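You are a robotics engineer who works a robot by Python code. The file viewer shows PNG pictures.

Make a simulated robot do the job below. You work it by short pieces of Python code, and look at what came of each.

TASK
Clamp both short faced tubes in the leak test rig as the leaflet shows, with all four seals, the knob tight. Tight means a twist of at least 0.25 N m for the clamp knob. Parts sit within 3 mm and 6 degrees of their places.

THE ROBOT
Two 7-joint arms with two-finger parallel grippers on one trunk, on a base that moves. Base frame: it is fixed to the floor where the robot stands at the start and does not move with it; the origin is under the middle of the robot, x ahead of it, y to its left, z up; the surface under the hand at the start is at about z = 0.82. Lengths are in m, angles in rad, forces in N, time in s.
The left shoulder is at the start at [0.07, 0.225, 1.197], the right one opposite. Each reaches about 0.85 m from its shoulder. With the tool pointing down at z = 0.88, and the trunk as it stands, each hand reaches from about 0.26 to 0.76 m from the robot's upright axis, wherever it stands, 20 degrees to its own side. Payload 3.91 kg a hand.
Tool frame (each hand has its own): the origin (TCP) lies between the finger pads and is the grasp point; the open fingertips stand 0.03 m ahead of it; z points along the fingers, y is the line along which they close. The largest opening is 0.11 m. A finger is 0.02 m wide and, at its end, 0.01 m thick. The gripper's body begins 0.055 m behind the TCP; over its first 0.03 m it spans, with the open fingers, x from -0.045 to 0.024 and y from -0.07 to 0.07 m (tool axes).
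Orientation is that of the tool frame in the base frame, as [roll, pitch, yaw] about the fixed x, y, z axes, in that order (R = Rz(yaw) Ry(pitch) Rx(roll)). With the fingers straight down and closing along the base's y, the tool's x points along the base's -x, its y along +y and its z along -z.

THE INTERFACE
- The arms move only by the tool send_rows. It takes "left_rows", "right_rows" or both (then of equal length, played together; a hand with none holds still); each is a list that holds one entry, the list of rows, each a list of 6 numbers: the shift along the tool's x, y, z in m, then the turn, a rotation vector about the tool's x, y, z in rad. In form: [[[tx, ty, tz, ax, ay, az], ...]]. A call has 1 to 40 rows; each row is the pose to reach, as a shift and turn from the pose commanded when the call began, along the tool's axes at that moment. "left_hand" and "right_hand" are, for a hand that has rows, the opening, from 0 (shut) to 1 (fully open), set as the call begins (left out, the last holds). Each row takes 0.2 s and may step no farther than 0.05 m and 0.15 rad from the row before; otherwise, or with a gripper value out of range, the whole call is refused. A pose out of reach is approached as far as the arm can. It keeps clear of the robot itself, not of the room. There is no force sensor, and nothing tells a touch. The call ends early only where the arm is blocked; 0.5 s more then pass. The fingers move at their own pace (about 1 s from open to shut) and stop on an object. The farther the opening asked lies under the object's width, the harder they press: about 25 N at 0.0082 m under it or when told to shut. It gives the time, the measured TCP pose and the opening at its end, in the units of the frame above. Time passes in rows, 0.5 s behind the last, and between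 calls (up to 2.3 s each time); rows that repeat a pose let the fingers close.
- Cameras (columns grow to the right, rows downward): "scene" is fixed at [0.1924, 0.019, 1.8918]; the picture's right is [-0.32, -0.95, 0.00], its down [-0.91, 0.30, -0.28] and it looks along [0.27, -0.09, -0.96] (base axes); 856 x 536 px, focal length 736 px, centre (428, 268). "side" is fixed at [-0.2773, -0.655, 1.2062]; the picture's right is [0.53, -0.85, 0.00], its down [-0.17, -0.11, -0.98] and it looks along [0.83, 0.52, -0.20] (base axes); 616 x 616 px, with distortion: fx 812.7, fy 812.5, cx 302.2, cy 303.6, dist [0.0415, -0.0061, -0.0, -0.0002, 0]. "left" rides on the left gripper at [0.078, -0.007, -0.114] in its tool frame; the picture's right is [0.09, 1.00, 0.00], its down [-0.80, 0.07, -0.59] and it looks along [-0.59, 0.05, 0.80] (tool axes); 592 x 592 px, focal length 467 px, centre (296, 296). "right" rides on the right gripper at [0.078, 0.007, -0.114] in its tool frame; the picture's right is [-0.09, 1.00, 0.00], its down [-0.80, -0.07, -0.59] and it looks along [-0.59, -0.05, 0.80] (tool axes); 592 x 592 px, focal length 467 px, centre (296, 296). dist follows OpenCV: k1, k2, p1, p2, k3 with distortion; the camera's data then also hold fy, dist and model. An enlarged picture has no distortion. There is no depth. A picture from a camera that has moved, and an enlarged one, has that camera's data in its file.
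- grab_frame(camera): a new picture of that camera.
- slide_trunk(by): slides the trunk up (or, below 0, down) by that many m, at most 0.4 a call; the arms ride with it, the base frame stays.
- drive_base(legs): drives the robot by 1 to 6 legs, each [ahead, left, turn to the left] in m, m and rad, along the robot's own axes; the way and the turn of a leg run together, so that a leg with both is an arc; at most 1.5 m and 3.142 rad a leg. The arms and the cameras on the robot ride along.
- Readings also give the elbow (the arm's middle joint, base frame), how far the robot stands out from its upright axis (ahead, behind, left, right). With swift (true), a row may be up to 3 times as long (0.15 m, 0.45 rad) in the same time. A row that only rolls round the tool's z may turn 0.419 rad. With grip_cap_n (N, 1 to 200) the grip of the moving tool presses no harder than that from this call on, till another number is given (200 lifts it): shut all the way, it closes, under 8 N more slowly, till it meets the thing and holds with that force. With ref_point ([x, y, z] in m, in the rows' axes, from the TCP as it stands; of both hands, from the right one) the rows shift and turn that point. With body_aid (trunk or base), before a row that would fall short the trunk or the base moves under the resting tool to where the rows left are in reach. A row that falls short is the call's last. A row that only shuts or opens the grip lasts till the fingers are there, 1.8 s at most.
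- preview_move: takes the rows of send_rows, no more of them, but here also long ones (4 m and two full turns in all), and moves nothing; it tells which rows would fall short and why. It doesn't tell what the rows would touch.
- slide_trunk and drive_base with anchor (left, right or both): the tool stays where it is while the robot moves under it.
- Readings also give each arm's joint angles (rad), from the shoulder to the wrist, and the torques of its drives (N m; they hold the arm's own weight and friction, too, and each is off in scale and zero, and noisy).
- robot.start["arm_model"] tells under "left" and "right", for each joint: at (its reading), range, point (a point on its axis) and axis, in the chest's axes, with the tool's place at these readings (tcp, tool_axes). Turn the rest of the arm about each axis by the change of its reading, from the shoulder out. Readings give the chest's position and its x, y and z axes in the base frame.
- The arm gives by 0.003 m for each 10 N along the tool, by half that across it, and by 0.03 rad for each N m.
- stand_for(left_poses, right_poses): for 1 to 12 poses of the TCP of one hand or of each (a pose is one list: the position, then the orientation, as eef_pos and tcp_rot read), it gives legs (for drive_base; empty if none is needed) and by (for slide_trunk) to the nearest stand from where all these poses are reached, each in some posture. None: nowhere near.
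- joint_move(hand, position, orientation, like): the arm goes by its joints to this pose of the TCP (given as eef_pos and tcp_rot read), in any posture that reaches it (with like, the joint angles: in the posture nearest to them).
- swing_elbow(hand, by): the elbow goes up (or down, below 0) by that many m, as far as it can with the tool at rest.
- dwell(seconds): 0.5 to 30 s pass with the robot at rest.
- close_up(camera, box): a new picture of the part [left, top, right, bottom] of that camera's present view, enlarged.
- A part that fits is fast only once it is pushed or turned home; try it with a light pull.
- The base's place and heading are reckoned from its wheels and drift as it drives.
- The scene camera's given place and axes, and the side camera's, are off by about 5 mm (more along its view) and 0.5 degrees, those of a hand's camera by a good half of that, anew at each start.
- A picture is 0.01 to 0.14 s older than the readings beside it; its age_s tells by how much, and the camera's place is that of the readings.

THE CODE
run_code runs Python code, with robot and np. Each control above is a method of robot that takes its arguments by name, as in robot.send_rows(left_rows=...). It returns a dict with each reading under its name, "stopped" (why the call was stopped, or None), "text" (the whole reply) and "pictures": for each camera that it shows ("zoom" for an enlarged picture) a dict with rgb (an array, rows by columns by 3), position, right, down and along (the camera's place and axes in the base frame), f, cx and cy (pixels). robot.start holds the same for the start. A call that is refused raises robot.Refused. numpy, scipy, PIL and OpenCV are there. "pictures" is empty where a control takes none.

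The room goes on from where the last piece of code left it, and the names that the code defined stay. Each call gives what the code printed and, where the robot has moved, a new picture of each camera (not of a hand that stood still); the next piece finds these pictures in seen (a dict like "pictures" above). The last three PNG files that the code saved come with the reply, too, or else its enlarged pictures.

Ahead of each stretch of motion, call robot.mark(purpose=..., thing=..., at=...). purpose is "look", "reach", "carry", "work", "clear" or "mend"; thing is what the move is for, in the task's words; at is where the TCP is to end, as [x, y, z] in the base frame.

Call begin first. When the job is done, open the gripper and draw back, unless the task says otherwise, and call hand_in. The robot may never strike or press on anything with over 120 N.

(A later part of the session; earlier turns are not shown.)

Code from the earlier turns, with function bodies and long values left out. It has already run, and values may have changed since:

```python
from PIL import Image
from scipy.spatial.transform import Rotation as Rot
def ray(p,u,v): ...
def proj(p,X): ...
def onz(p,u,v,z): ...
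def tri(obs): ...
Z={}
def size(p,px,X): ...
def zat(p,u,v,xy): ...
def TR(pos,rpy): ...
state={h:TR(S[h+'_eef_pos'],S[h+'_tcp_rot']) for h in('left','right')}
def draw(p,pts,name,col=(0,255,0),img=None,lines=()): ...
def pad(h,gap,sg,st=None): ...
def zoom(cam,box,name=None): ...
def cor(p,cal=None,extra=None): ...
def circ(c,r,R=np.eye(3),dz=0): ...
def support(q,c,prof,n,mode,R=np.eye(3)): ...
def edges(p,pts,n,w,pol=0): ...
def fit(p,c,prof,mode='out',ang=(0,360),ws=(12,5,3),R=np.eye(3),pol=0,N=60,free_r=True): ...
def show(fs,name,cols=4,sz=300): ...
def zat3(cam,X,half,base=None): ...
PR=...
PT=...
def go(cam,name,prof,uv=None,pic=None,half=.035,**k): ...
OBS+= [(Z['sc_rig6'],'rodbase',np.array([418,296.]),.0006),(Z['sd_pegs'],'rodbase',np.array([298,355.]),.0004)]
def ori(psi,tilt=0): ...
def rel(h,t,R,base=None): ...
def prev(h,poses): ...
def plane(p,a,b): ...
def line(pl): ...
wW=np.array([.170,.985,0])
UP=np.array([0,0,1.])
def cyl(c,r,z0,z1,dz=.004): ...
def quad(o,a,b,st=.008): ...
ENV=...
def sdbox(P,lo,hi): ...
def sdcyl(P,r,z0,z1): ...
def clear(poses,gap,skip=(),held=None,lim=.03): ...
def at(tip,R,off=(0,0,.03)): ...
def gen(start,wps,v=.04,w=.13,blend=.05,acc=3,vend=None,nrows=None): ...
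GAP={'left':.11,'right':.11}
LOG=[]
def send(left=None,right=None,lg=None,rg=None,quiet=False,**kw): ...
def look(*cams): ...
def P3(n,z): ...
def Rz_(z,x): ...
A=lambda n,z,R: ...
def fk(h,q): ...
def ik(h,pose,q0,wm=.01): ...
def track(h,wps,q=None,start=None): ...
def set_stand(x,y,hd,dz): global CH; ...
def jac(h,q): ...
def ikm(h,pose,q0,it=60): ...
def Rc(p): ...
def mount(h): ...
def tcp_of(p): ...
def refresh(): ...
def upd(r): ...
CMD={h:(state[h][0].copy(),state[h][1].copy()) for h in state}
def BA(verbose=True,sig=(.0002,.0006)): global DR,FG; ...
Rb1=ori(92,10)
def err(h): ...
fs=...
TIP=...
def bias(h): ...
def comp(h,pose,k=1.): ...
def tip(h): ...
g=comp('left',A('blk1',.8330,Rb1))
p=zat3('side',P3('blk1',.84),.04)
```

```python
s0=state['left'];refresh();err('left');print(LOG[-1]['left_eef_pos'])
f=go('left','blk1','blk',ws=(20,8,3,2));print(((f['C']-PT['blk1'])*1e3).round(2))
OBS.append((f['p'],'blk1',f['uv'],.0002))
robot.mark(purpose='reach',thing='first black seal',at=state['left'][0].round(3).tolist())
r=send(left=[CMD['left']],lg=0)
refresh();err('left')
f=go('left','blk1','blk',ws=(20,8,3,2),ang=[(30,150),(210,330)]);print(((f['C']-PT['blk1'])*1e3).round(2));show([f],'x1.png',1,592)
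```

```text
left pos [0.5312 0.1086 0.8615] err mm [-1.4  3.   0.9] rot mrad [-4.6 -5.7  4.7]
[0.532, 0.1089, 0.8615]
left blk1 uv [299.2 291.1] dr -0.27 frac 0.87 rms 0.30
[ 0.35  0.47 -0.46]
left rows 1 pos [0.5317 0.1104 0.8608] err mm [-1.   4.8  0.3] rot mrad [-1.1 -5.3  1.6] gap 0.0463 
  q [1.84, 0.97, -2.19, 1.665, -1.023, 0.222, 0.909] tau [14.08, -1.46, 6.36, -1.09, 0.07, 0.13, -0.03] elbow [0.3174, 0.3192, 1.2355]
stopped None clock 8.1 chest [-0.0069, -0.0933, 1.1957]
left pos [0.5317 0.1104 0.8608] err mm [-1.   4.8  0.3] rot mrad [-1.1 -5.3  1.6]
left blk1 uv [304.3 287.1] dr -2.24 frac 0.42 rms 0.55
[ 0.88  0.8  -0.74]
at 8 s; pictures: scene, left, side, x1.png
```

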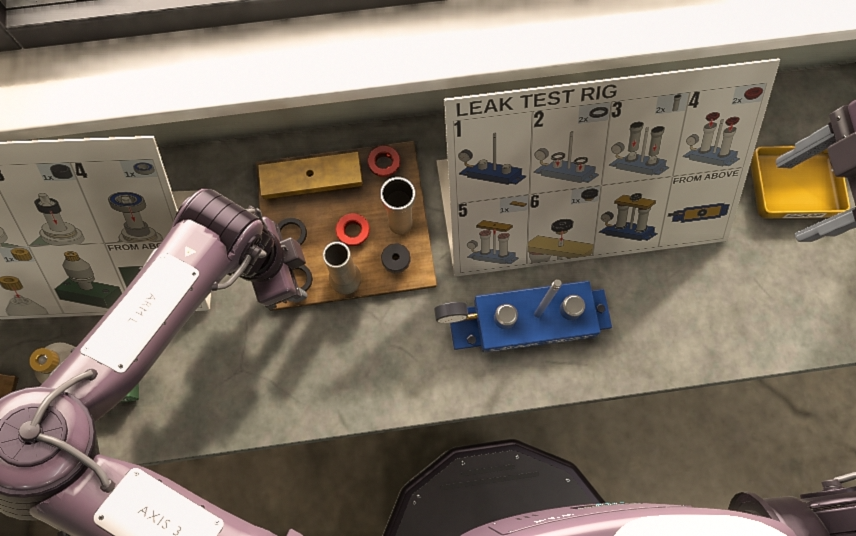

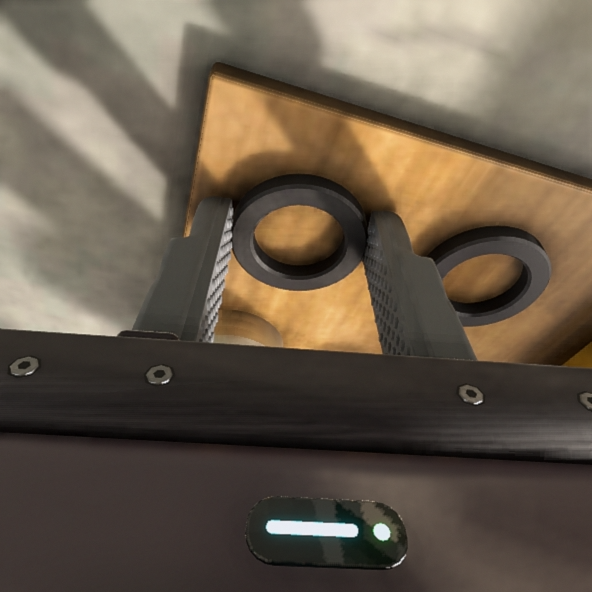

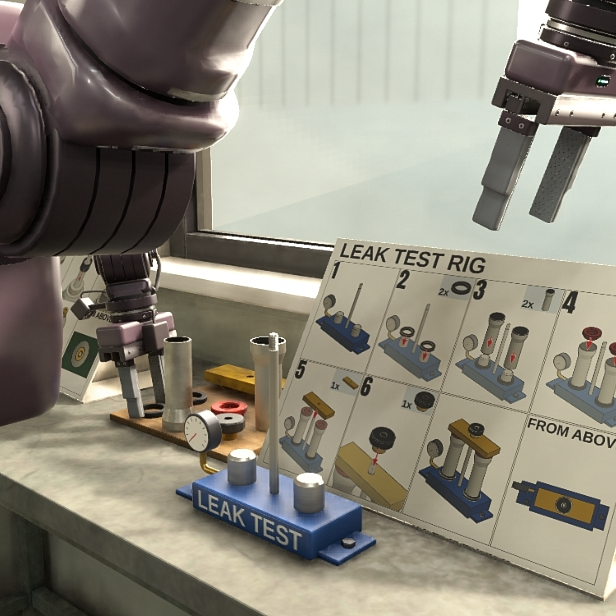

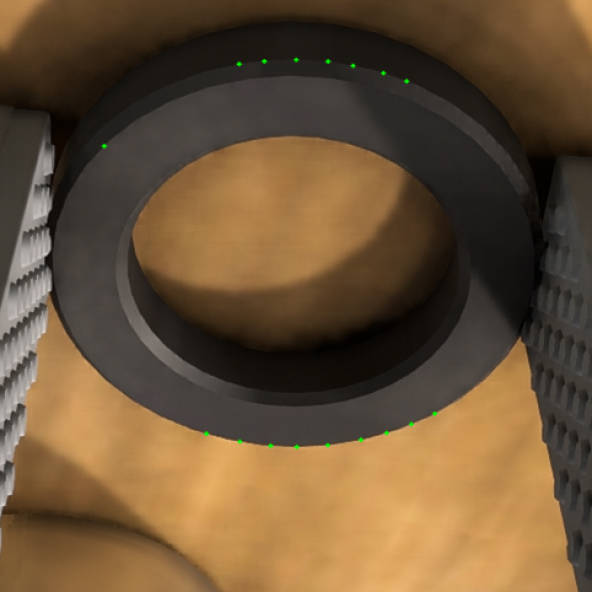

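```python
def inhand(h,C,Robj=np.eye(3),st=None):
    t,R=st or state[h];return (R.T@(np.array(C)-t),R.T@Robj)
def place(H,C,Rt):
    "tool pose that puts the held point at C, with tool orientation Rt"
    return (np.array(C,float)-Rt@H[0],Rt)
H=inhand('left',OBS[-1][0] and PT['blk1']+[.00035,.00047,0],st=s0);H[0][1]=0;print(H)
Rp1=ori(80,10.3)
hov=place(H,P3('peg1',.897)+.001*wW,Rp1)
wps=[(CMD['left'][0]+[0,0,.06],CMD['left'][1]),(np.array([.43,.075,.985]),ori(86,10)),(hov[0]+[0,.004,.06],Rp1),hov]
pl=gen(CMD['left'],wps,v=.042,blend=.06,vend=4)
held=lambda P:sdcyl(P-[0,0,0],.026,.02,.036)
print(len(pl),clear(pl,.047,held=held,lim=.04))
```

```text
(array([-0.0028,  0.    ,  0.0243]), array([[-0.0373,  0.9836, -0.1763],
       [ 0.9993,  0.0383,  0.0026],
       [ 0.0093, -0.1761, -0.9843]]))
14 {'rod': (0.0166, 'body'), 'gauge': (0.0221, 'held'), 'tubeA': (0.0164, 'held')}
at 8 s; pictures: none, as the robot has not moved
```

```python
wps=[(CMD['left'][0]+[0,0,.07],CMD['left'][1]),(np.array([.42,.085,1.0]),ori(86,10)),(hov[0]+[0,.004,.06],Rp1),hov]
pl=gen(CMD['left'],wps,v=.042,blend=.06,vend=4)
print(len(pl),clear(pl,.047,held=held,lim=.04))
robot.mark(purpose='carry',thing='first black seal',at=hov[0].round(3).tolist())
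r=send(left=pl)
```

```text
15 {'rod': (0.0166, 'body'), 'gauge': (0.0222, 'held'), 'tubeA': (0.0194, 'held')}
left rows 15 pos [ 0.379  -0.1598  0.9219] err mm [1.1 0.9 1.5] rot mrad [-2.2 -2.5 -0.9] gap 0.0463 
  q [1.866, 0.394, -1.932, 1.983, -1.052, 0.143, 1.597] tau [14.96, 0.88, 6.76, -1.75, 0.35, 0.13, -0.15] elbow [0.386, 0.1648, 1.2736]
stopped None clock 12.1 chest [-0.007, -0.0939, 1.1952]
at 12 s; pictures: scene, left, side
```

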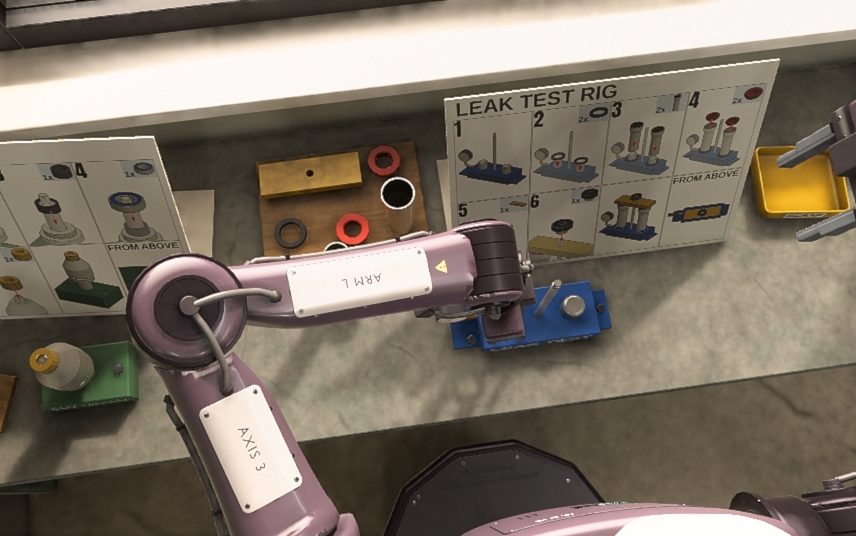

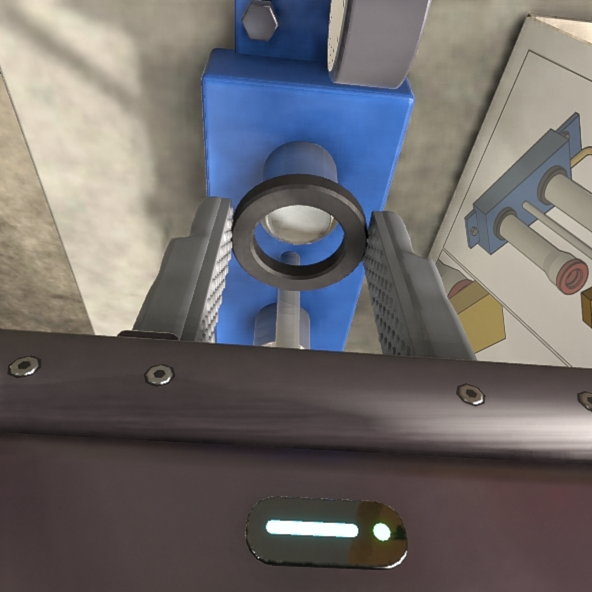

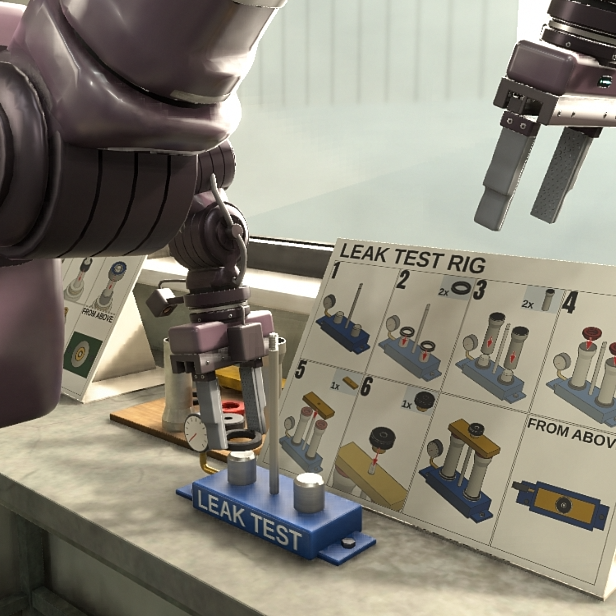

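```python
refresh();look('scene','side')
def held_pos(h,H): return state[h][0]+state[h][1]@H[0]
PT['cur']=held_pos('left',H);print(PT['cur'])
ps=zat3('side',P3('peg1',.885),.035);pL=zat3('left',PT['cur'],.038);pR=zat3('right',PT['cur'],.04)
fs=[go('side','cur','blk',pic=ps,ang=(-85,95),ws=(12,6,3),free_r=False),go('side','peg2','peg',pic=Z['sd_pegs'],ws=(4,2),ang=(175,365)),
    go('left','cur','blk',pic=pL,ws=(12,6,3,2),ang=[(20,160),(200,340)],free_r=False),go('left','peg1','peg',pic=pL,ws=(12,6,3,2),ang=(15,165),free_r=False),
    go('right','cur','blk',pic=pR,ws=(12,6,3,2),ang=[(20,75),(105,160),(200,255),(285,340)],free_r=False)]
show(fs,'x1.png',3)
draw(cor(ps),[],'x2.png',lines=[circ(PT['cur'],.0232),circ(PT['peg1'],.0125)])
draw(cor(pR),[],'x3.png',lines=[circ(PT['cur'],.0232),circ(PT['peg1'],.0125)])
for f in fs: print(f['name'],((f['C']-PT[f['name']])*1e3).round(1))
```

```text
[ 0.3778 -0.1669  0.8985]
side cur uv [295.2 234.8] dr -0.00 frac 0.97 rms 0.43
side peg2 uv [497. 274.] dr -0.06 frac 0.90 rms 0.29
left cur uv [294.2 293.9] dr -0.00 frac 0.57 rms 0.56
left peg1 uv [297.4 222.9] dr -0.00 frac 0.92 rms 0.14
right cur uv [299.2 298.4] dr 0.00 frac 0.58 rms 0.53
cur [-0.9  1.2 -0.7]
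peg2 [ 0.1 -0.   0.1]
cur [-0.3  0.2 -0.2]
peg1 [ 1.  -0.6  0.6]
cur [-0.5  0.4  0.4]
at 12 s; pictures: x1.png, x2.png, x3.png
```

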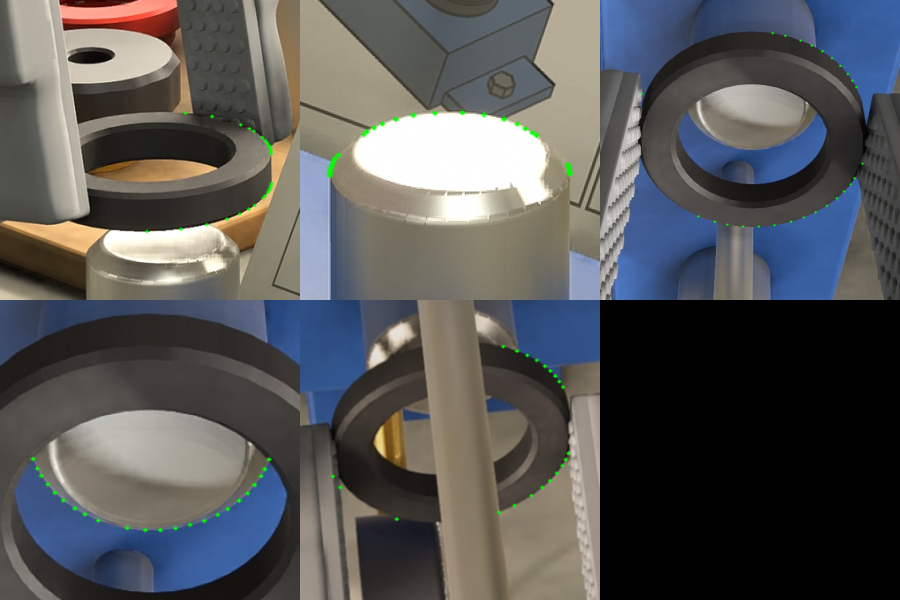

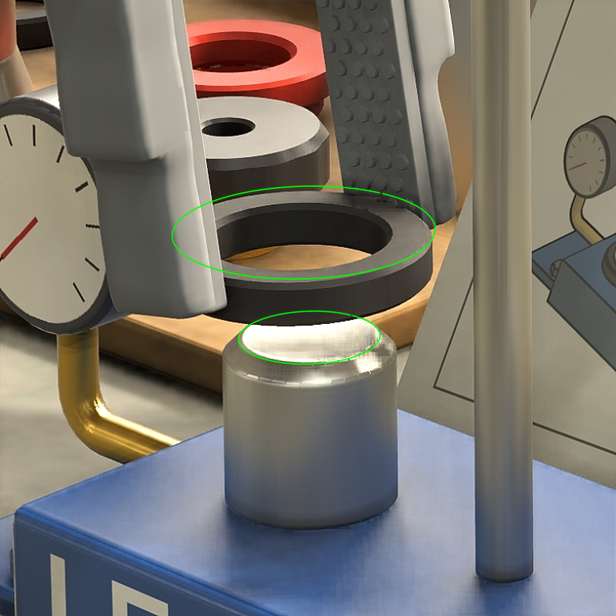

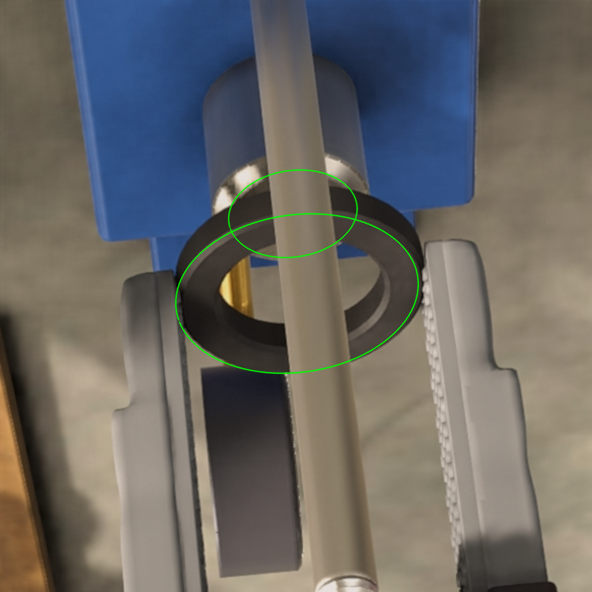

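```python
PR['blk']=[(.023,0),(.024,-.001),(.024,-.007),(.023,-.008)]
def reltri(pairs):
    A_=np.zeros((3,3));b=np.zeros(3);rs=[]
    for f,g in pairs:
        q=cor(f['p']);o,d=ray(q,*f['uv'])
        if g is not None:
            o2,d2=ray(cor(g['p']),*g['uv']);X=PT[g['name']];o=o+(X-o2)-d2*((X-o2)@d2)
        M=np.eye(3)-np.outer(d,d);A_+=M;b+=M@o;rs.append((o,d))
    X=np.linalg.solve(A_,b);print('tri',X,[round(float(np.linalg.norm(np.cross(X-o,d)))*1e3,2) for o,d in rs]);return X
f0=go('side','cur','blk',pic=ps,ang=(-85,95),ws=(12,6,3),free_r=False);g0=go('side','peg1','peg',pic=Z['sd_pegs'],ws=(4,2),ang=(175,365))
f1=go('left','cur','blk',pic=pL,ws=(8,4,2),ang=[(20,160),(200,340)],free_r=False);g1=fs[3]
f2=go('right','cur','blk',pic=pR,ws=(8,4,2),ang=[(20,75),(105,160),(200,255),(285,340)],free_r=False);g2=go('right','peg2','peg',ws=(14,6,3,2),ang=(0,180))
X=reltri([(f0,g0),(f1,g1),(f2,g2)]);print('offset',(X-PT['peg1'])*1e3)
X=reltri([(f0,g0),(f1,g1)]);print('offset',(X-PT['peg1'])*1e3)
```

```text
side cur uv [296.4 234.9] dr -0.00 frac 0.93 rms 0.29
side peg1 uv [112.5 133.3] dr -0.04 frac 0.94 rms 0.52
left cur uv [297.1 294.4] dr -0.00 frac 0.98 rms 0.37
right cur uv [300.7 298.3] dr -0.00 frac 0.61 rms 0.47
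right peg2 uv [302.8 304.5] dr -1.92 frac 0.77 rms 0.63
tri [ 0.3773 -0.1663  0.8973] [0.71, 0.42, 0.93]
offset [ 0.7754  2.3782 17.8204]
tri [ 0.3769 -0.166   0.8978] [0.07, 0.07]
offset [ 0.3634  2.7287 18.3222]
at 12 s; pictures: 116_zoom.png
```

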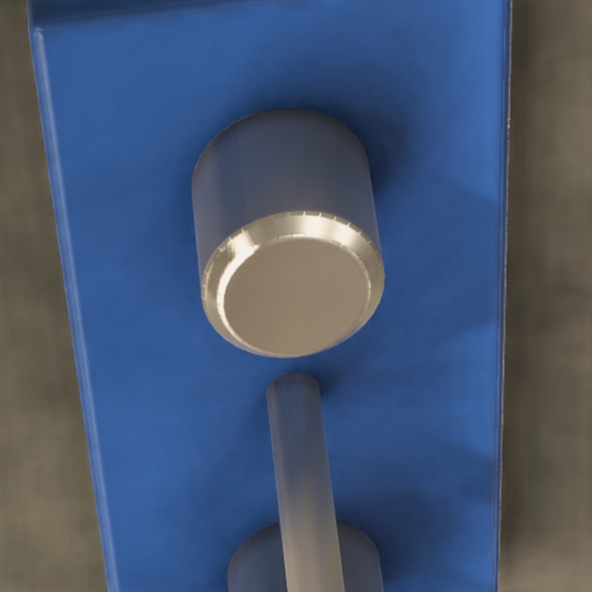

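```python
def shift(h,d,R=None): return (CMD[h][0]+np.array(d,float),CMD[h][1] if R is None else R@CMD[h][1])
g=shift('left',[-.0004,-.0027,-.0115])
robot.mark(purpose='carry',thing='first black seal',at=(g[0]-[0,0,.028]).round(3).tolist())
r=send(left=gen(CMD['left'],[g],v=.008,acc=2))
def ringcheck(h,peg,angs=(-85,95),angL=[(20,160),(200,340)],name='x1.png',C=None):
    look('side');PT['cur']=held_pos(h,H) if C is None else C
    ps=zat3('side',PT['cur']-[0,0,.01],.035);pL=zat3(h,PT['cur'],.038)
    f0=go('side','cur','blk',pic=ps,ang=angs,ws=(12,6,3),free_r=False);f1=go(h,'cur','blk',pic=pL,ws=(10,4,2),ang=angL,free_r=False)
    Image.fromarray(np.hstack([ps['rgb'][12:604],pL['rgb']])).save(name)
    return f0,f1,ps,pL
f0,f1,ps,pL=ringcheck('left','peg1')
g1=go('left','peg1','peg',pic=pL,ws=(12,6,3,2),ang=(15,165),free_r=False)
X=reltri([(f0,g0),(f1,g1)]);print('offset',(X-PT['peg1'])*1e3);show([f0,f1,g1],'x2.png',3)
```

```text
left rows 3 pos [ 0.378  -0.1611  0.9084] err mm [ 0.4  2.2 -0.5] rot mrad [-2.7 -2.3  0.1] gap 0.0463 
  q [1.84, 0.379, -1.946, 1.969, -1.04, 0.119, 1.592] tau [14.99, 0.33, 7.01, -1.93, 0.47, 0.01, -0.06] elbow [0.3842, 0.1602, 1.2635]
stopped None clock 13.0 chest [-0.007, -0.0939, 1.1952]
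side cur uv [305.9 249.9] dr -0.00 frac 0.90 rms 0.26
left cur uv [297.  294.4] dr -0.00 frac 0.98 rms 0.38
left peg1 uv [297.4 278.7] dr 0.00 frac 0.72 rms 0.63
tri [ 0.3771 -0.1669  0.8854] [0.61, 0.61]
offset [0.5906 1.7341 5.8475]
at 13 s; pictures: scene, left, side, x1.png, x2.png
```

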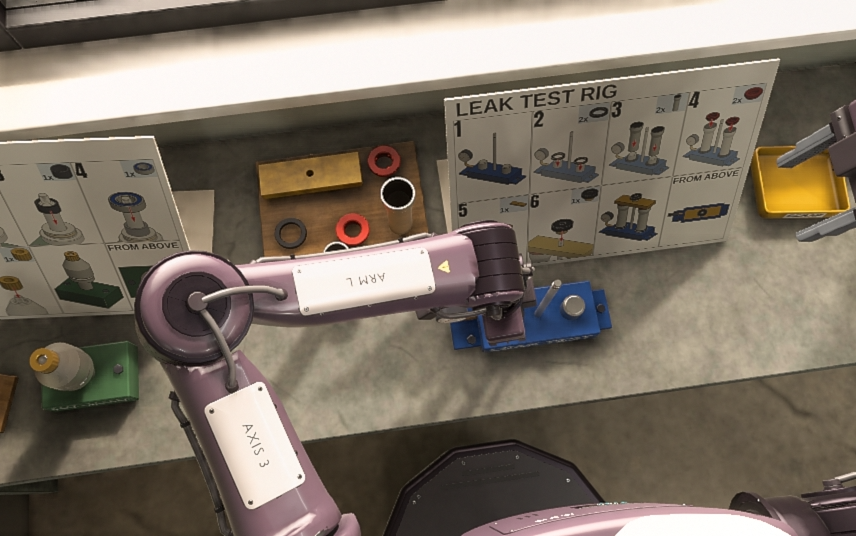

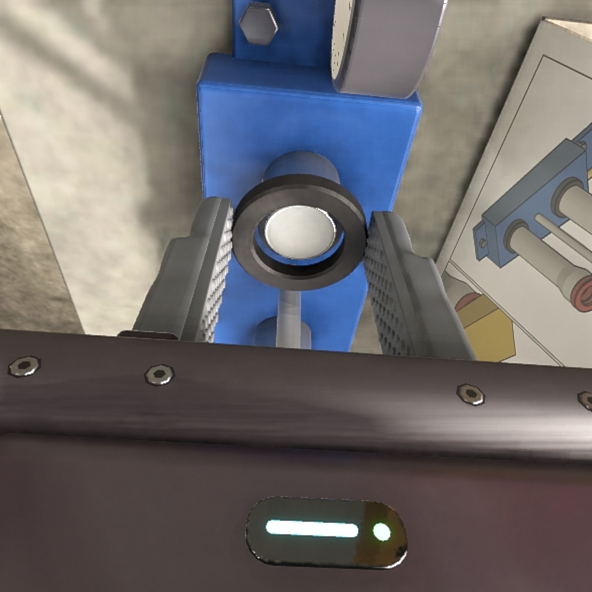

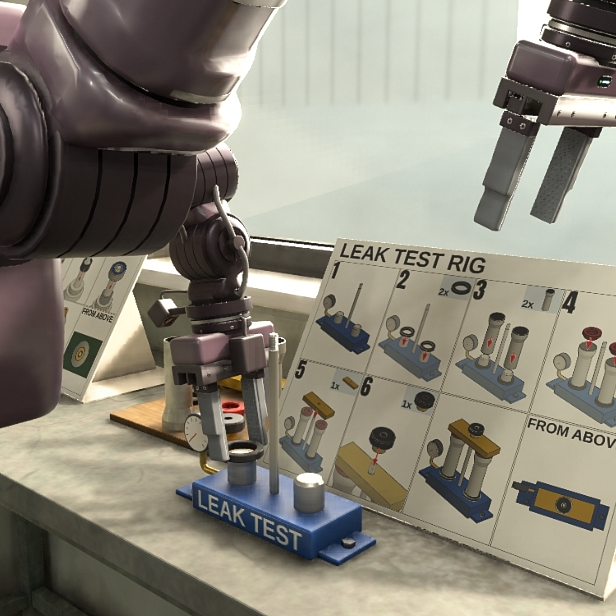

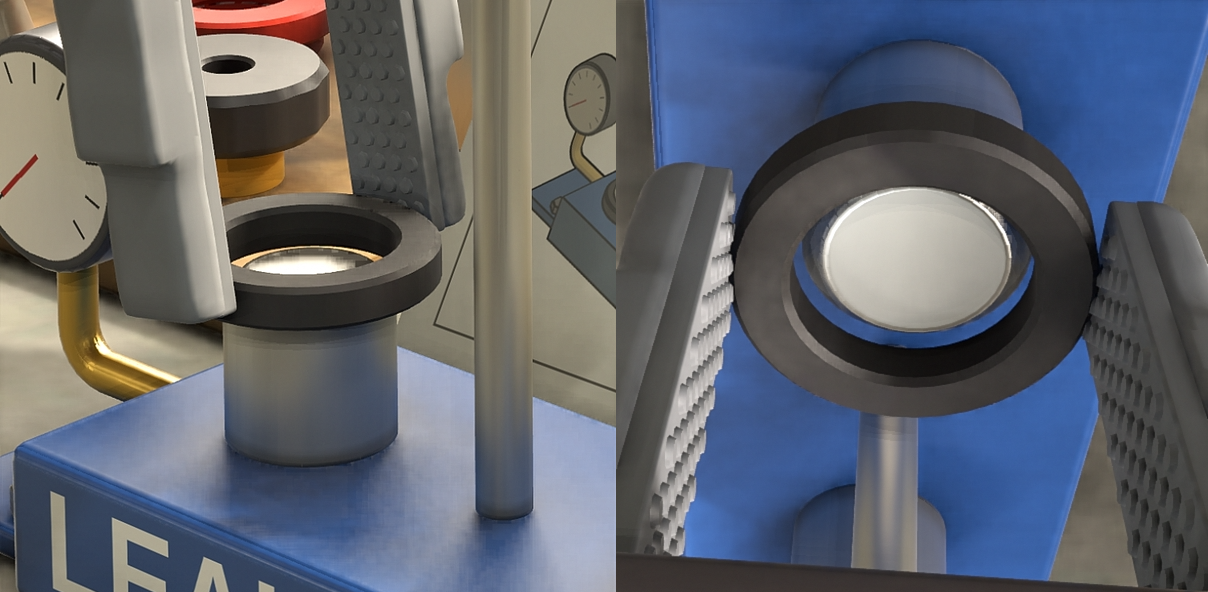

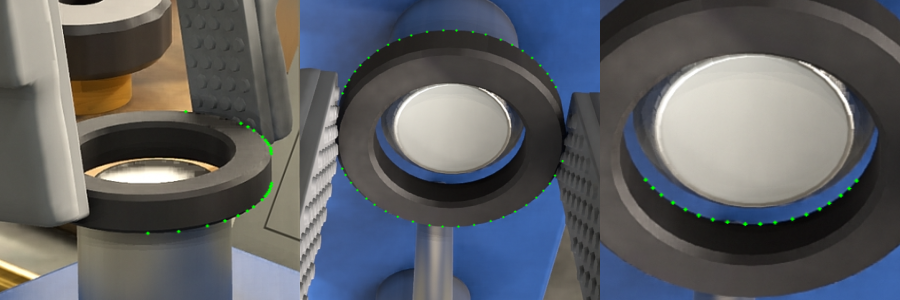

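```python
g1=go('left','peg1','peg',(299,260),pic=pL,ws=(5,3,2),ang=(15,165),free_r=False)
X=reltri([(f0,g0),(f1,g1)]);print('offset',(X-PT['peg1'])*1e3);show([f0,f1,g1],'x2.png',3)
```

```text
left peg1 uv [300.4 260. ] dr -0.00 frac 0.84 rms 0.57
tri [ 0.3761 -0.1685  0.8864] [0.13, 0.13]
offset [-0.4352  0.1839  6.91  ]
at 13 s; pictures: x2.png
```

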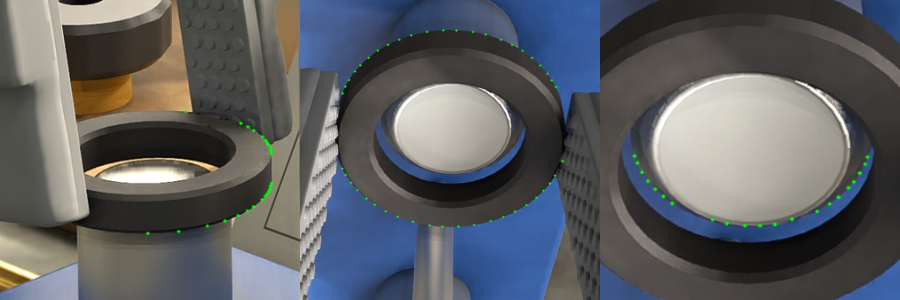

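```python
g=shift('left',[.0003,-.0001,-.0283])
robot.mark(purpose='carry',thing='first black seal',at=g[0].round(3).tolist())
r=send(left=gen(CMD['left'],[g],v=.009,acc=2))
f0,f1,ps,pL=ringcheck('left','peg1',C=P3('peg1',.8582))
print((f0['C']-PT['cur'])*1e3)
```

```text
left rows 5 pos [ 0.3781 -0.1607  0.8803] err mm [ 0.2  2.8 -0.2] rot mrad [-1.4 -0.8 -2.6] gap 0.0463 
  q [1.792, 0.356, -2.0, 1.936, -0.986, 0.07, 1.566] tau [14.21, 0.68, 6.52, -1.45, 0.42, -0.12, -0.14] elbow [0.391, 0.153, 1.2527]
stopped None clock 14.3 chest [-0.0079, -0.0944, 1.1965]
side cur uv [307.4 259.5] dr -0.00 frac 0.83 rms 0.22
left cur uv [290.2 292.2] dr 0.00 frac 0.17 rms 0.77
[-0.0261  0.0237 -0.0484]
at 14 s; pictures: scene, left, side, x1.png
```

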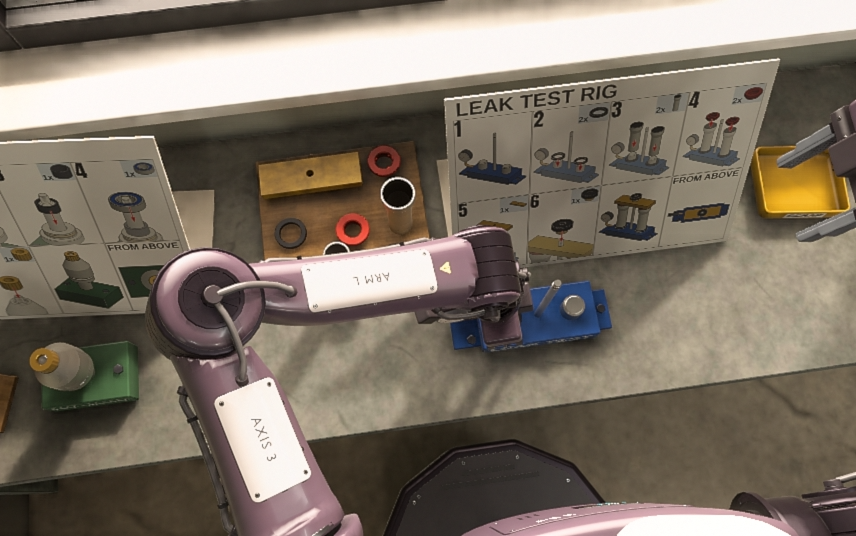

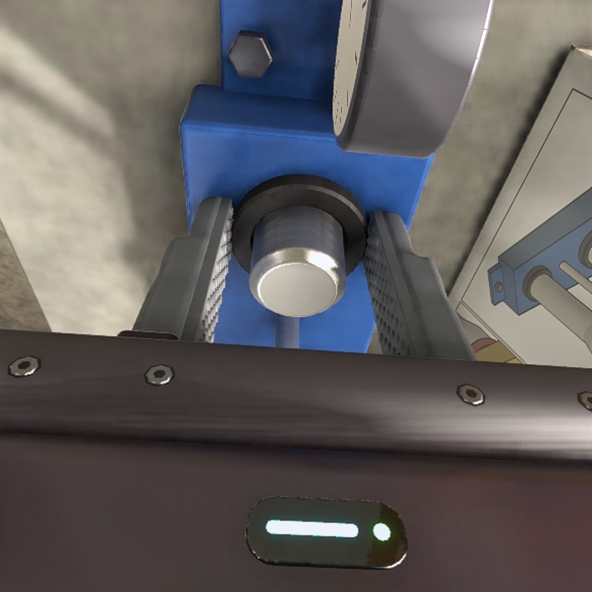

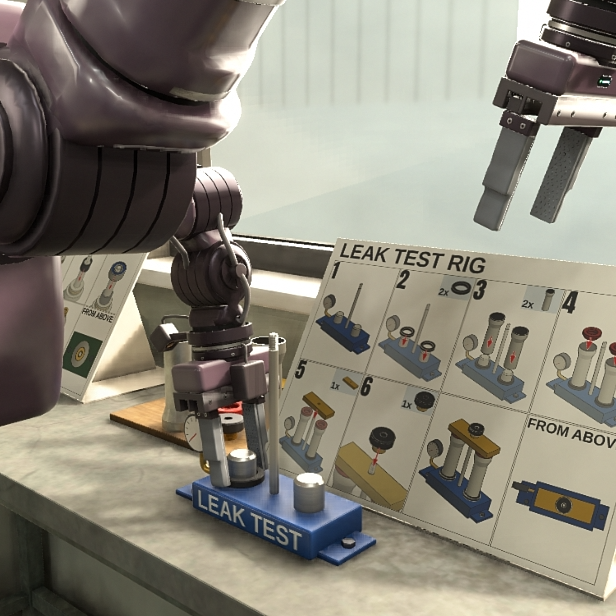

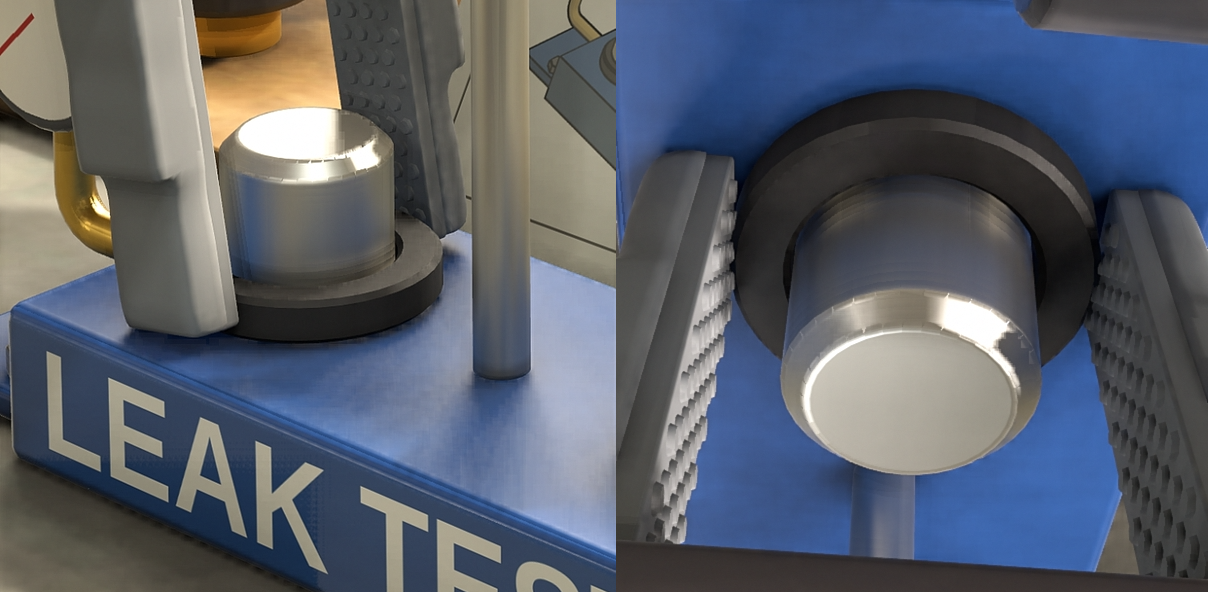

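```python
def rebase(h,dt,dr): CMD[h]=(CMD[h][0]+np.array(dt)*1e-3,Rot.from_rotvec(np.array(dr)*1e-3).as_matrix()@CMD[h][1])
rebase('left',[-.1,1.9,.8],[-2.2,-2.6,0])
def clear(poses,gap,skip=(),held=None,lim=.03):
    out={}
    for t,R in poses:
        for n,E in ENV.items():
            if n in skip: continue
            P=(E-t)@R;P=P[np.linalg.norm(P,axis=1)<.36]
            if not len(P): continue
            A=P.copy();A[:,1]=abs(A[:,1])
            parts=dict(tip=sdbox(A,[-.01,gap/2,.003],[.01,gap/2+.0115,.03]),fing=sdbox(A,[-.012,gap/2,-.055],[.012,gap/2+.016,.003]),body=sdbox(P,[-.024,-.057,-.105],[.024,.057,-.055]),box=sdbox(P,[-.045,-.022,-.105],[0,.022,-.055]),
              flange=sdcyl(P,.037,-.14,-.105),wrist=sdcyl(P,.052,-.29,-.14),cam=sdbox(P,[.06,-.027,-.15],[.11,.027,-.104]),brk=sdbox(P,[.03,-.015,-.16],[.07,.015,-.115]))
            if held: parts['held']=held(P)
            for k,d in parts.items():
                if d.min()<out.get(n,(9,))[0]: out[n]=(round(float(d.min()),4),k)
    return {k:v for k,v in out.items() if v[0]<lim}
for psi,ln in((20,-11),(10,-8),(200,12),(205,14),(215,14)):
    R=ori(psi,ln);print(psi,ln,clear([at(P3('peg2',.853)+UP*d,R) for d in(0,.02,.05,.08,.12)],.056),clear([at(P3('blk2',.833)+UP*d,R) for d in(0,.02,.05,.08,.12)],.062))
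Rb2=ori(20,-10)
wps=[(CMD['left'][0]+[0,.003,.075],CMD['left'][1]),(np.array([.45,-.04,1.03]),ori(55,2)),A('blk2',1.0,Rb2),A('blk2',.872,Rb2)]
pl=gen(CMD['left'],wps,v=.045,w=.14,blend=.06,vend=4)
print(len(pl),clear(pl,.063,lim=.04))
```

```text
20 -11 {'rod': (0.0096, 'tip')} {'tubeA': (0.0202, 'box')}
10 -8 {'rod': (-0.0001, 'body')} {'tubeA': (0.0257, 'box')}
200 12 {'rod': (0.0096, 'tip')} {'tubeA': (-0.0063, 'cam')}
205 14 {'rod': (0.0128, 'box')} {'tubeA': (-0.0101, 'cam')}
215 14 {'rod': (0.0112, 'box')} {'tubeA': (-0.0103, 'cam')}
16 {'rod': (0.0163, 'box'), 'gauge': (0.0319, 'fing'), 'tubeA': (0.0293, 'box')}
at 14 s; pictures: none, as the robot has not moved
```

```python
for psi,ln in((22,-12),(26,-12),(30,-12)):
    R=ori(psi,ln);print(psi,ln,clear([at(P3('peg2',.853)+UP*d,R) for d in(0,.01,.02,.05,.08,.12)],.056),clear([at(P3('blk2',.833)+UP*d,R) for d in(0,.02,.05,.08,.12)],.062))
Rb2=ori(25,-12)
robot.mark(purpose='clear',thing='first black seal',at=(CMD['left'][0]+[0,0,.07]).round(3).tolist())
r=send(left=[CMD['left']],lg=.062,quiet=True);print(GAP)
wps=[(CMD['left'][0]+[0,.003,.075],CMD['left'][1]),(np.array([.45,-.04,1.03]),ori(55,2)),A('blk2',1.0,Rb2),A('blk2',.868,Rb2)]
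pl=gen(CMD['left'],wps,v=.045,w=.14,blend=.06,vend=4)
c=clear(pl,.063,lim=.04);print(len(pl),c)
assert min(v[0] for v in c.values())>.012 and GAP['left']>.058
robot.mark(purpose='reach',thing='second black seal',at=A('blk2',.833,Rb2)[0].round(3).tolist())
r=send(left=pl)
f=go('left','blk2','blk',ws=(20,8,3,2));print(((f['C']-PT['blk2'])*1e3).round(2));show([f],'x1.png',1,400)
```

```text
22 -12 {'rod': (0.0086, 'cam')} {'tubeA': (0.0186, 'box')}
26 -12 {'rod': (0.0067, 'cam')} {'tubeA': (0.0195, 'box')}
30 -12 {'rod': (0.0046, 'cam')} {'tubeA': (0.02, 'box')}
{'left': 0.0625, 'right': 0.0747}
15 {'rod': (0.0164, 'box'), 'gauge': (0.032, 'fing'), 'tubeA': (0.0266, 'box')}
left rows 15 pos [0.5954 0.0882 0.8967] err mm [-1.6  1.2 -0.6] rot mrad [-0.6  2.  -2.2] gap 0.0625 
  q [1.922, 0.696, -2.241, 1.546, -1.107, 0.07, -0.129] tau [17.92, -1.64, 6.69, -3.05, 0.09, -0.09, -0.09] elbow [0.3568, 0.2533, 1.2674]
stopped None clock 18.8 chest [-0.0064, -0.0929, 1.1946]
left blk2 uv [287.3 295.9] dr -0.16 frac 0.95 rms 0.19
[-0.42  0.93 -0.06]
at 19 s; pictures: scene, left, side, x1.png
```

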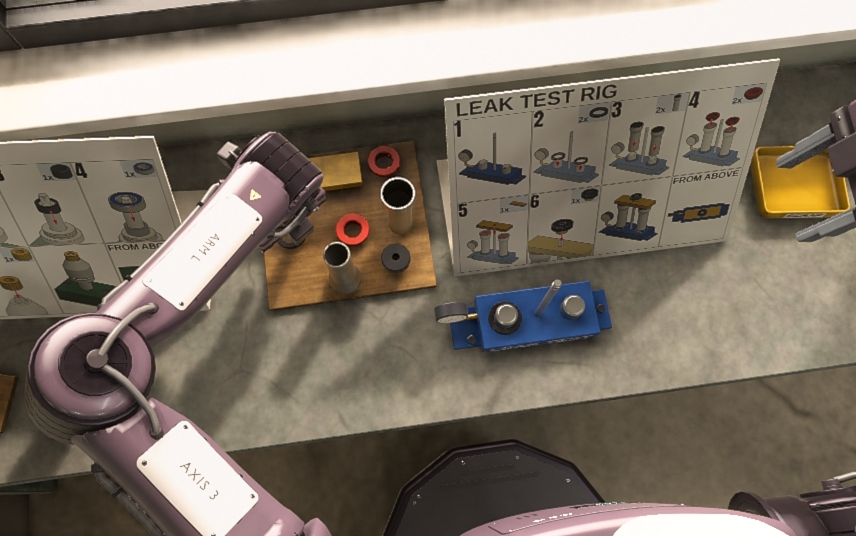

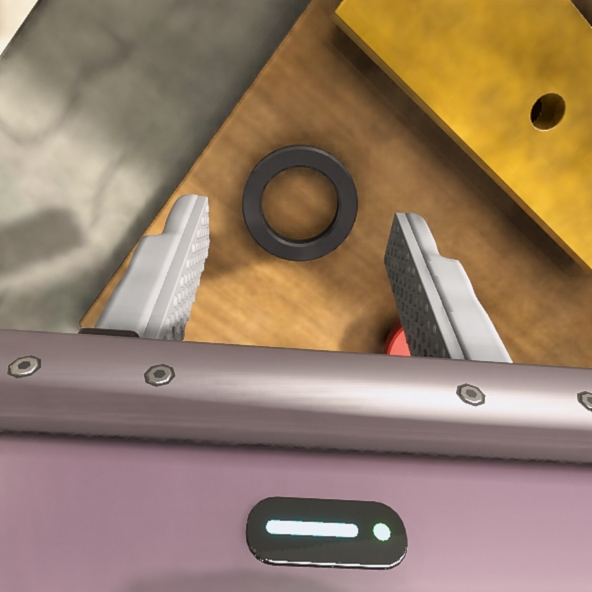

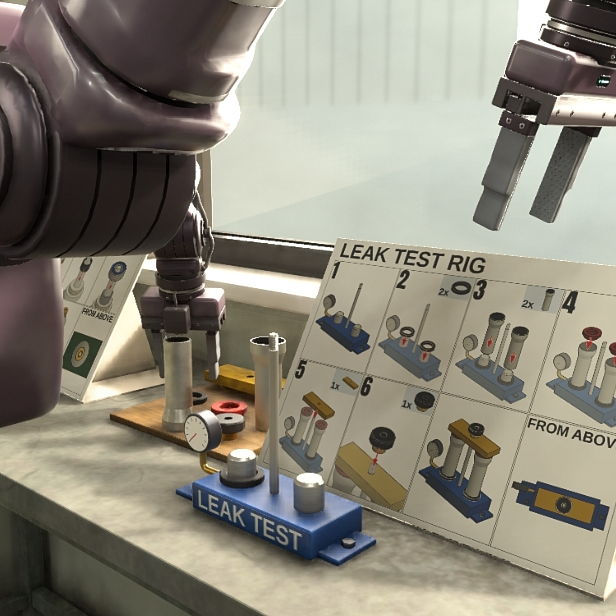

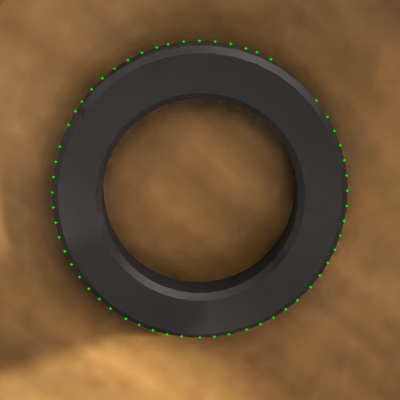

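```python
g=at(P3('blk2',.8332)+[.0005,-.0002,0],Rb2)
r=send(left=gen(CMD['left'],[g],v=.018,acc=2))
def anchor(h,f):
    "tool pose corrected so that the fitted static feature lies where it is known to be"
    return (state[h][0]-(f['C']-PT[f['name']]),state[h][1])
f=go('left','blk2','blk',ws=(20,8,3,2));s0=anchor('left',f);print('actual-cmd',(s0[0]-CMD['left'][0])*1e3)
H=inhand('left',PT['blk2'],st=s0);print(H[0])
assert abs(H[0][1])<.003 and abs(H[0][0])<.006
r=send(left=[CMD['left']],lg=0);H[0][1]=0
p=zat3('left',PT['blk2'],.038);Image.fromarray(p['rgb']).save('x1.png')
```

```text
left rows 3 pos [0.5974 0.0855 0.8621] err mm [-0.2 -1.3 -0.4] rot mrad [-1.3  0.8 -2.3] gap 0.0625 
  q [1.815, 0.689, -2.204, 1.504, -1.072, 0.01, -0.147] tau [17.39, -1.89, 6.69, -2.21, -0.04, -0.24, -0.08] elbow [0.3646, 0.2506, 1.2442]
stopped None clock 20.5 chest [-0.0072, -0.0932, 1.1963]
left blk2 uv [300.2 289.7] dr -1.12 frac 0.58 rms 0.64
actual-cmd [-0.9038 -1.0941 -0.2018]
[ 0.002  -0.001   0.0252]
left rows 1 pos [0.5976 0.0857 0.8639] err mm [ 0.1 -1.   1.3] rot mrad [ 0.1  5.  -1.5] gap 0.0463 
  q [1.815, 0.686, -2.204, 1.499, -1.075, 0.014, -0.148] tau [16.43, -1.5, 6.38, -2.05, 0.21, 0.04, -0.07] elbow [0.3615, 0.2489, 1.2463]
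stopped None clock 22.0 chest [-0.0075, -0.0932, 1.1963]
at 22 s; pictures: scene, left, side, x1.png
```

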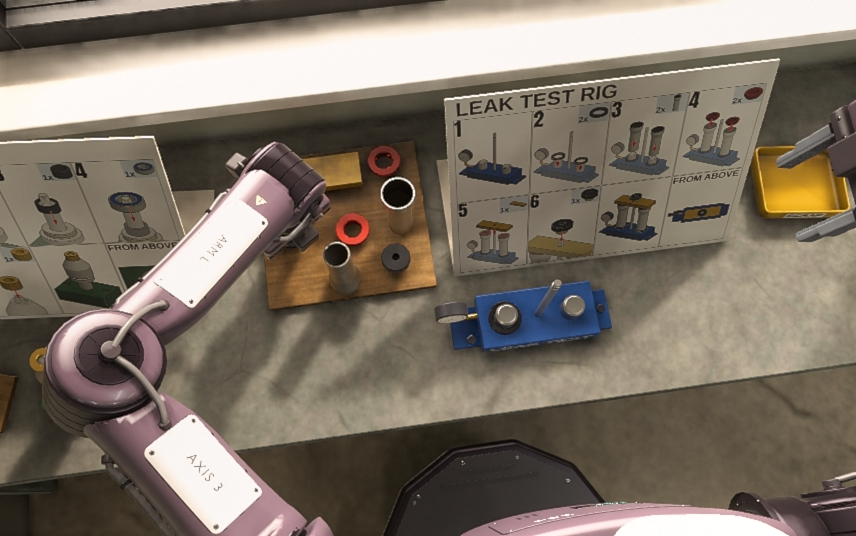

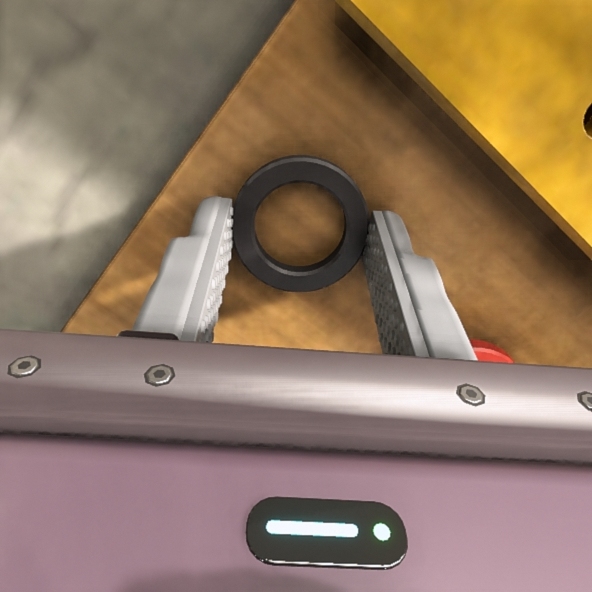

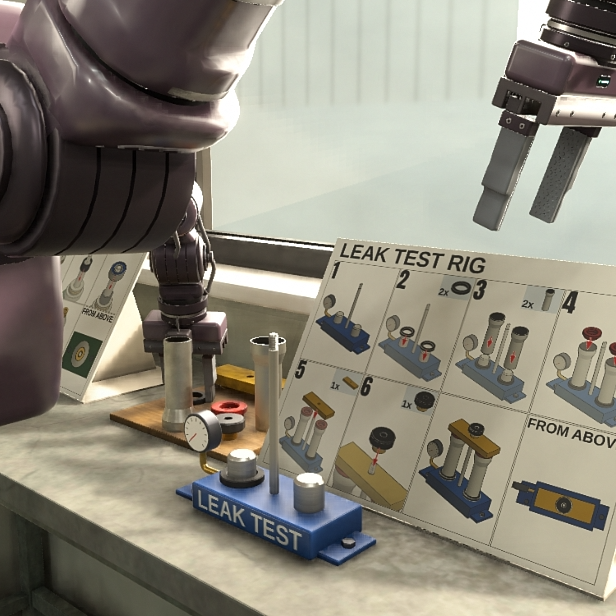

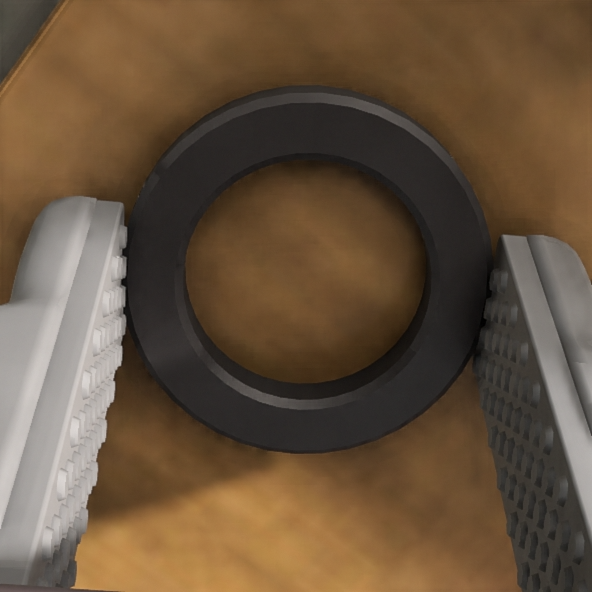

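```python
f=go('left','blk2','blk',(307,272),pic=p,ws=(8,4,2),ang=[(20,160),(200,340)],free_r=False)
o,d=ray(cor(p),*f['uv']);t,R=state['left'];o=R.T@(o-t);d=R.T@d
zt=.0250;Hn=o+d*(zt-o[2])/d[2];print('in hand',Hn);H=(Hn,H[1])
Rp2=ori(22,-12)
hov=place(H,P3('peg2',.896),Rp2)
c0=CMD['left']
wps=[(c0[0]+[0,0,.17],c0[1]),(hov[0]*[1,1,0]+[0,-.002,1.095],Rp2),(hov[0]+[0,-.002,.06],Rp2),hov]
pl=gen(c0,wps,v=.045,blend=.06,vend=5)
c=clear(pl,.047,held=held,lim=.04);print(len(pl),c)
r=robot.preview_move(left_rows=[[rel('left',*p) for p in pl+[(hov[0]-[0,0,.04],Rp2)]]]);print(r['text'])
if min(v[0] for v in c.values())>.008 and 'every row' in r['text']:
    robot.mark(purpose='carry',thing='second black seal',at=(hov[0]-[0,0,.038]).round(3).tolist())
    r=send(left=pl)
```

```text
left blk2 uv [310.6 283.3] dr -0.00 frac 0.46 rms 0.76
in hand [0.0036 0.0003 0.025 ]
21 {'tubeA': (0.0228, 'box'), 'rod': (0.0142, 'tip')}
every row is in reach
left rows 21 pos [ 0.3507 -0.2664  0.9194] err mm [-0.5 -0.5 -0.3] rot mrad [0.7 2.2 3.8] gap 0.0463 
  q [2.049, -0.298, -2.028, 1.628, -1.119, 0.293, 0.89] tau [13.63, 5.32, 5.24, -3.84, -0.27, -0.11, -0.1] elbow [0.3277, -0.0346, 1.3196]
stopped None clock 27.2 chest [-0.0073, -0.0956, 1.1968]
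at 27 s; pictures: scene, left, side
```

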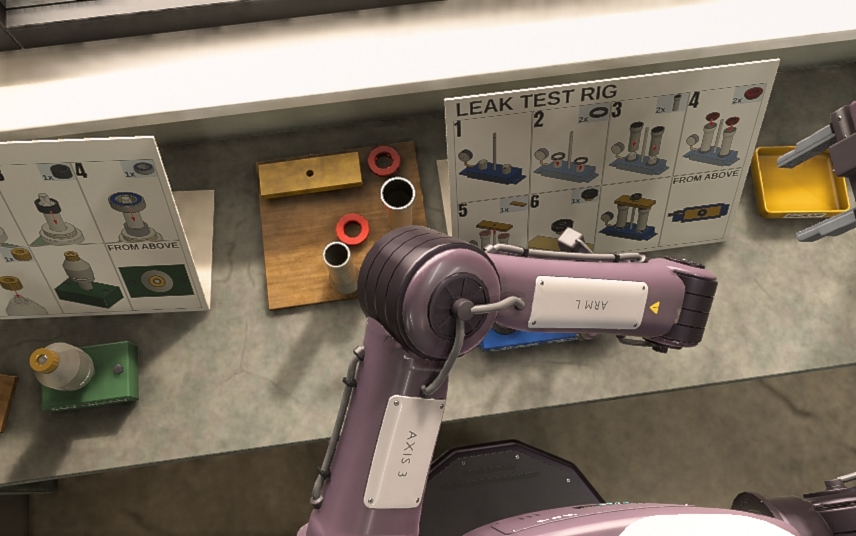

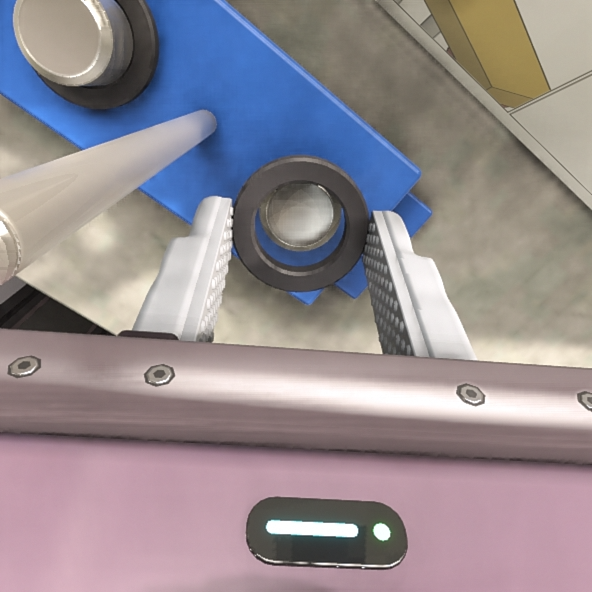

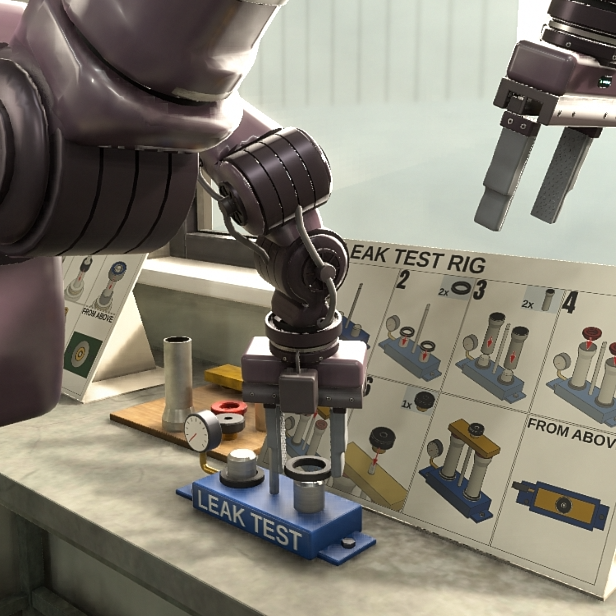

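```python
refresh()
g2s=go('side','peg2','peg',pic=Z['sd_pegs'],ws=(4,2),ang=(175,365))
f0,f1,ps,pL=ringcheck('left','peg2',angs=(0,360))
g1=go('left','peg2','peg',pic=pL,ws=(8,4,2),ang=(0,180),free_r=False)
X=reltri([(f0,g2s),(f1,g1)]);print('offset',(X-PT['peg2'])*1e3);show([f0,f1,g1],'x2.png',3,400)
```

```text
side peg2 uv [497. 274.] dr -0.06 frac 0.90 rms 0.29
side cur uv [303.3 261.4] dr 0.00 frac 0.65 rms 0.54
left cur uv [290.7 297.6] dr -0.00 frac 0.46 rms 0.77
left peg2 uv [295.2 257.4] dr -0.00 frac 0.97 rms 0.13
tri [ 0.3578 -0.2631  0.8939] [0.26, 0.26]
offset [-1.5979 -0.0895 14.4094]
at 27 s; pictures: x1.png, x2.png
```

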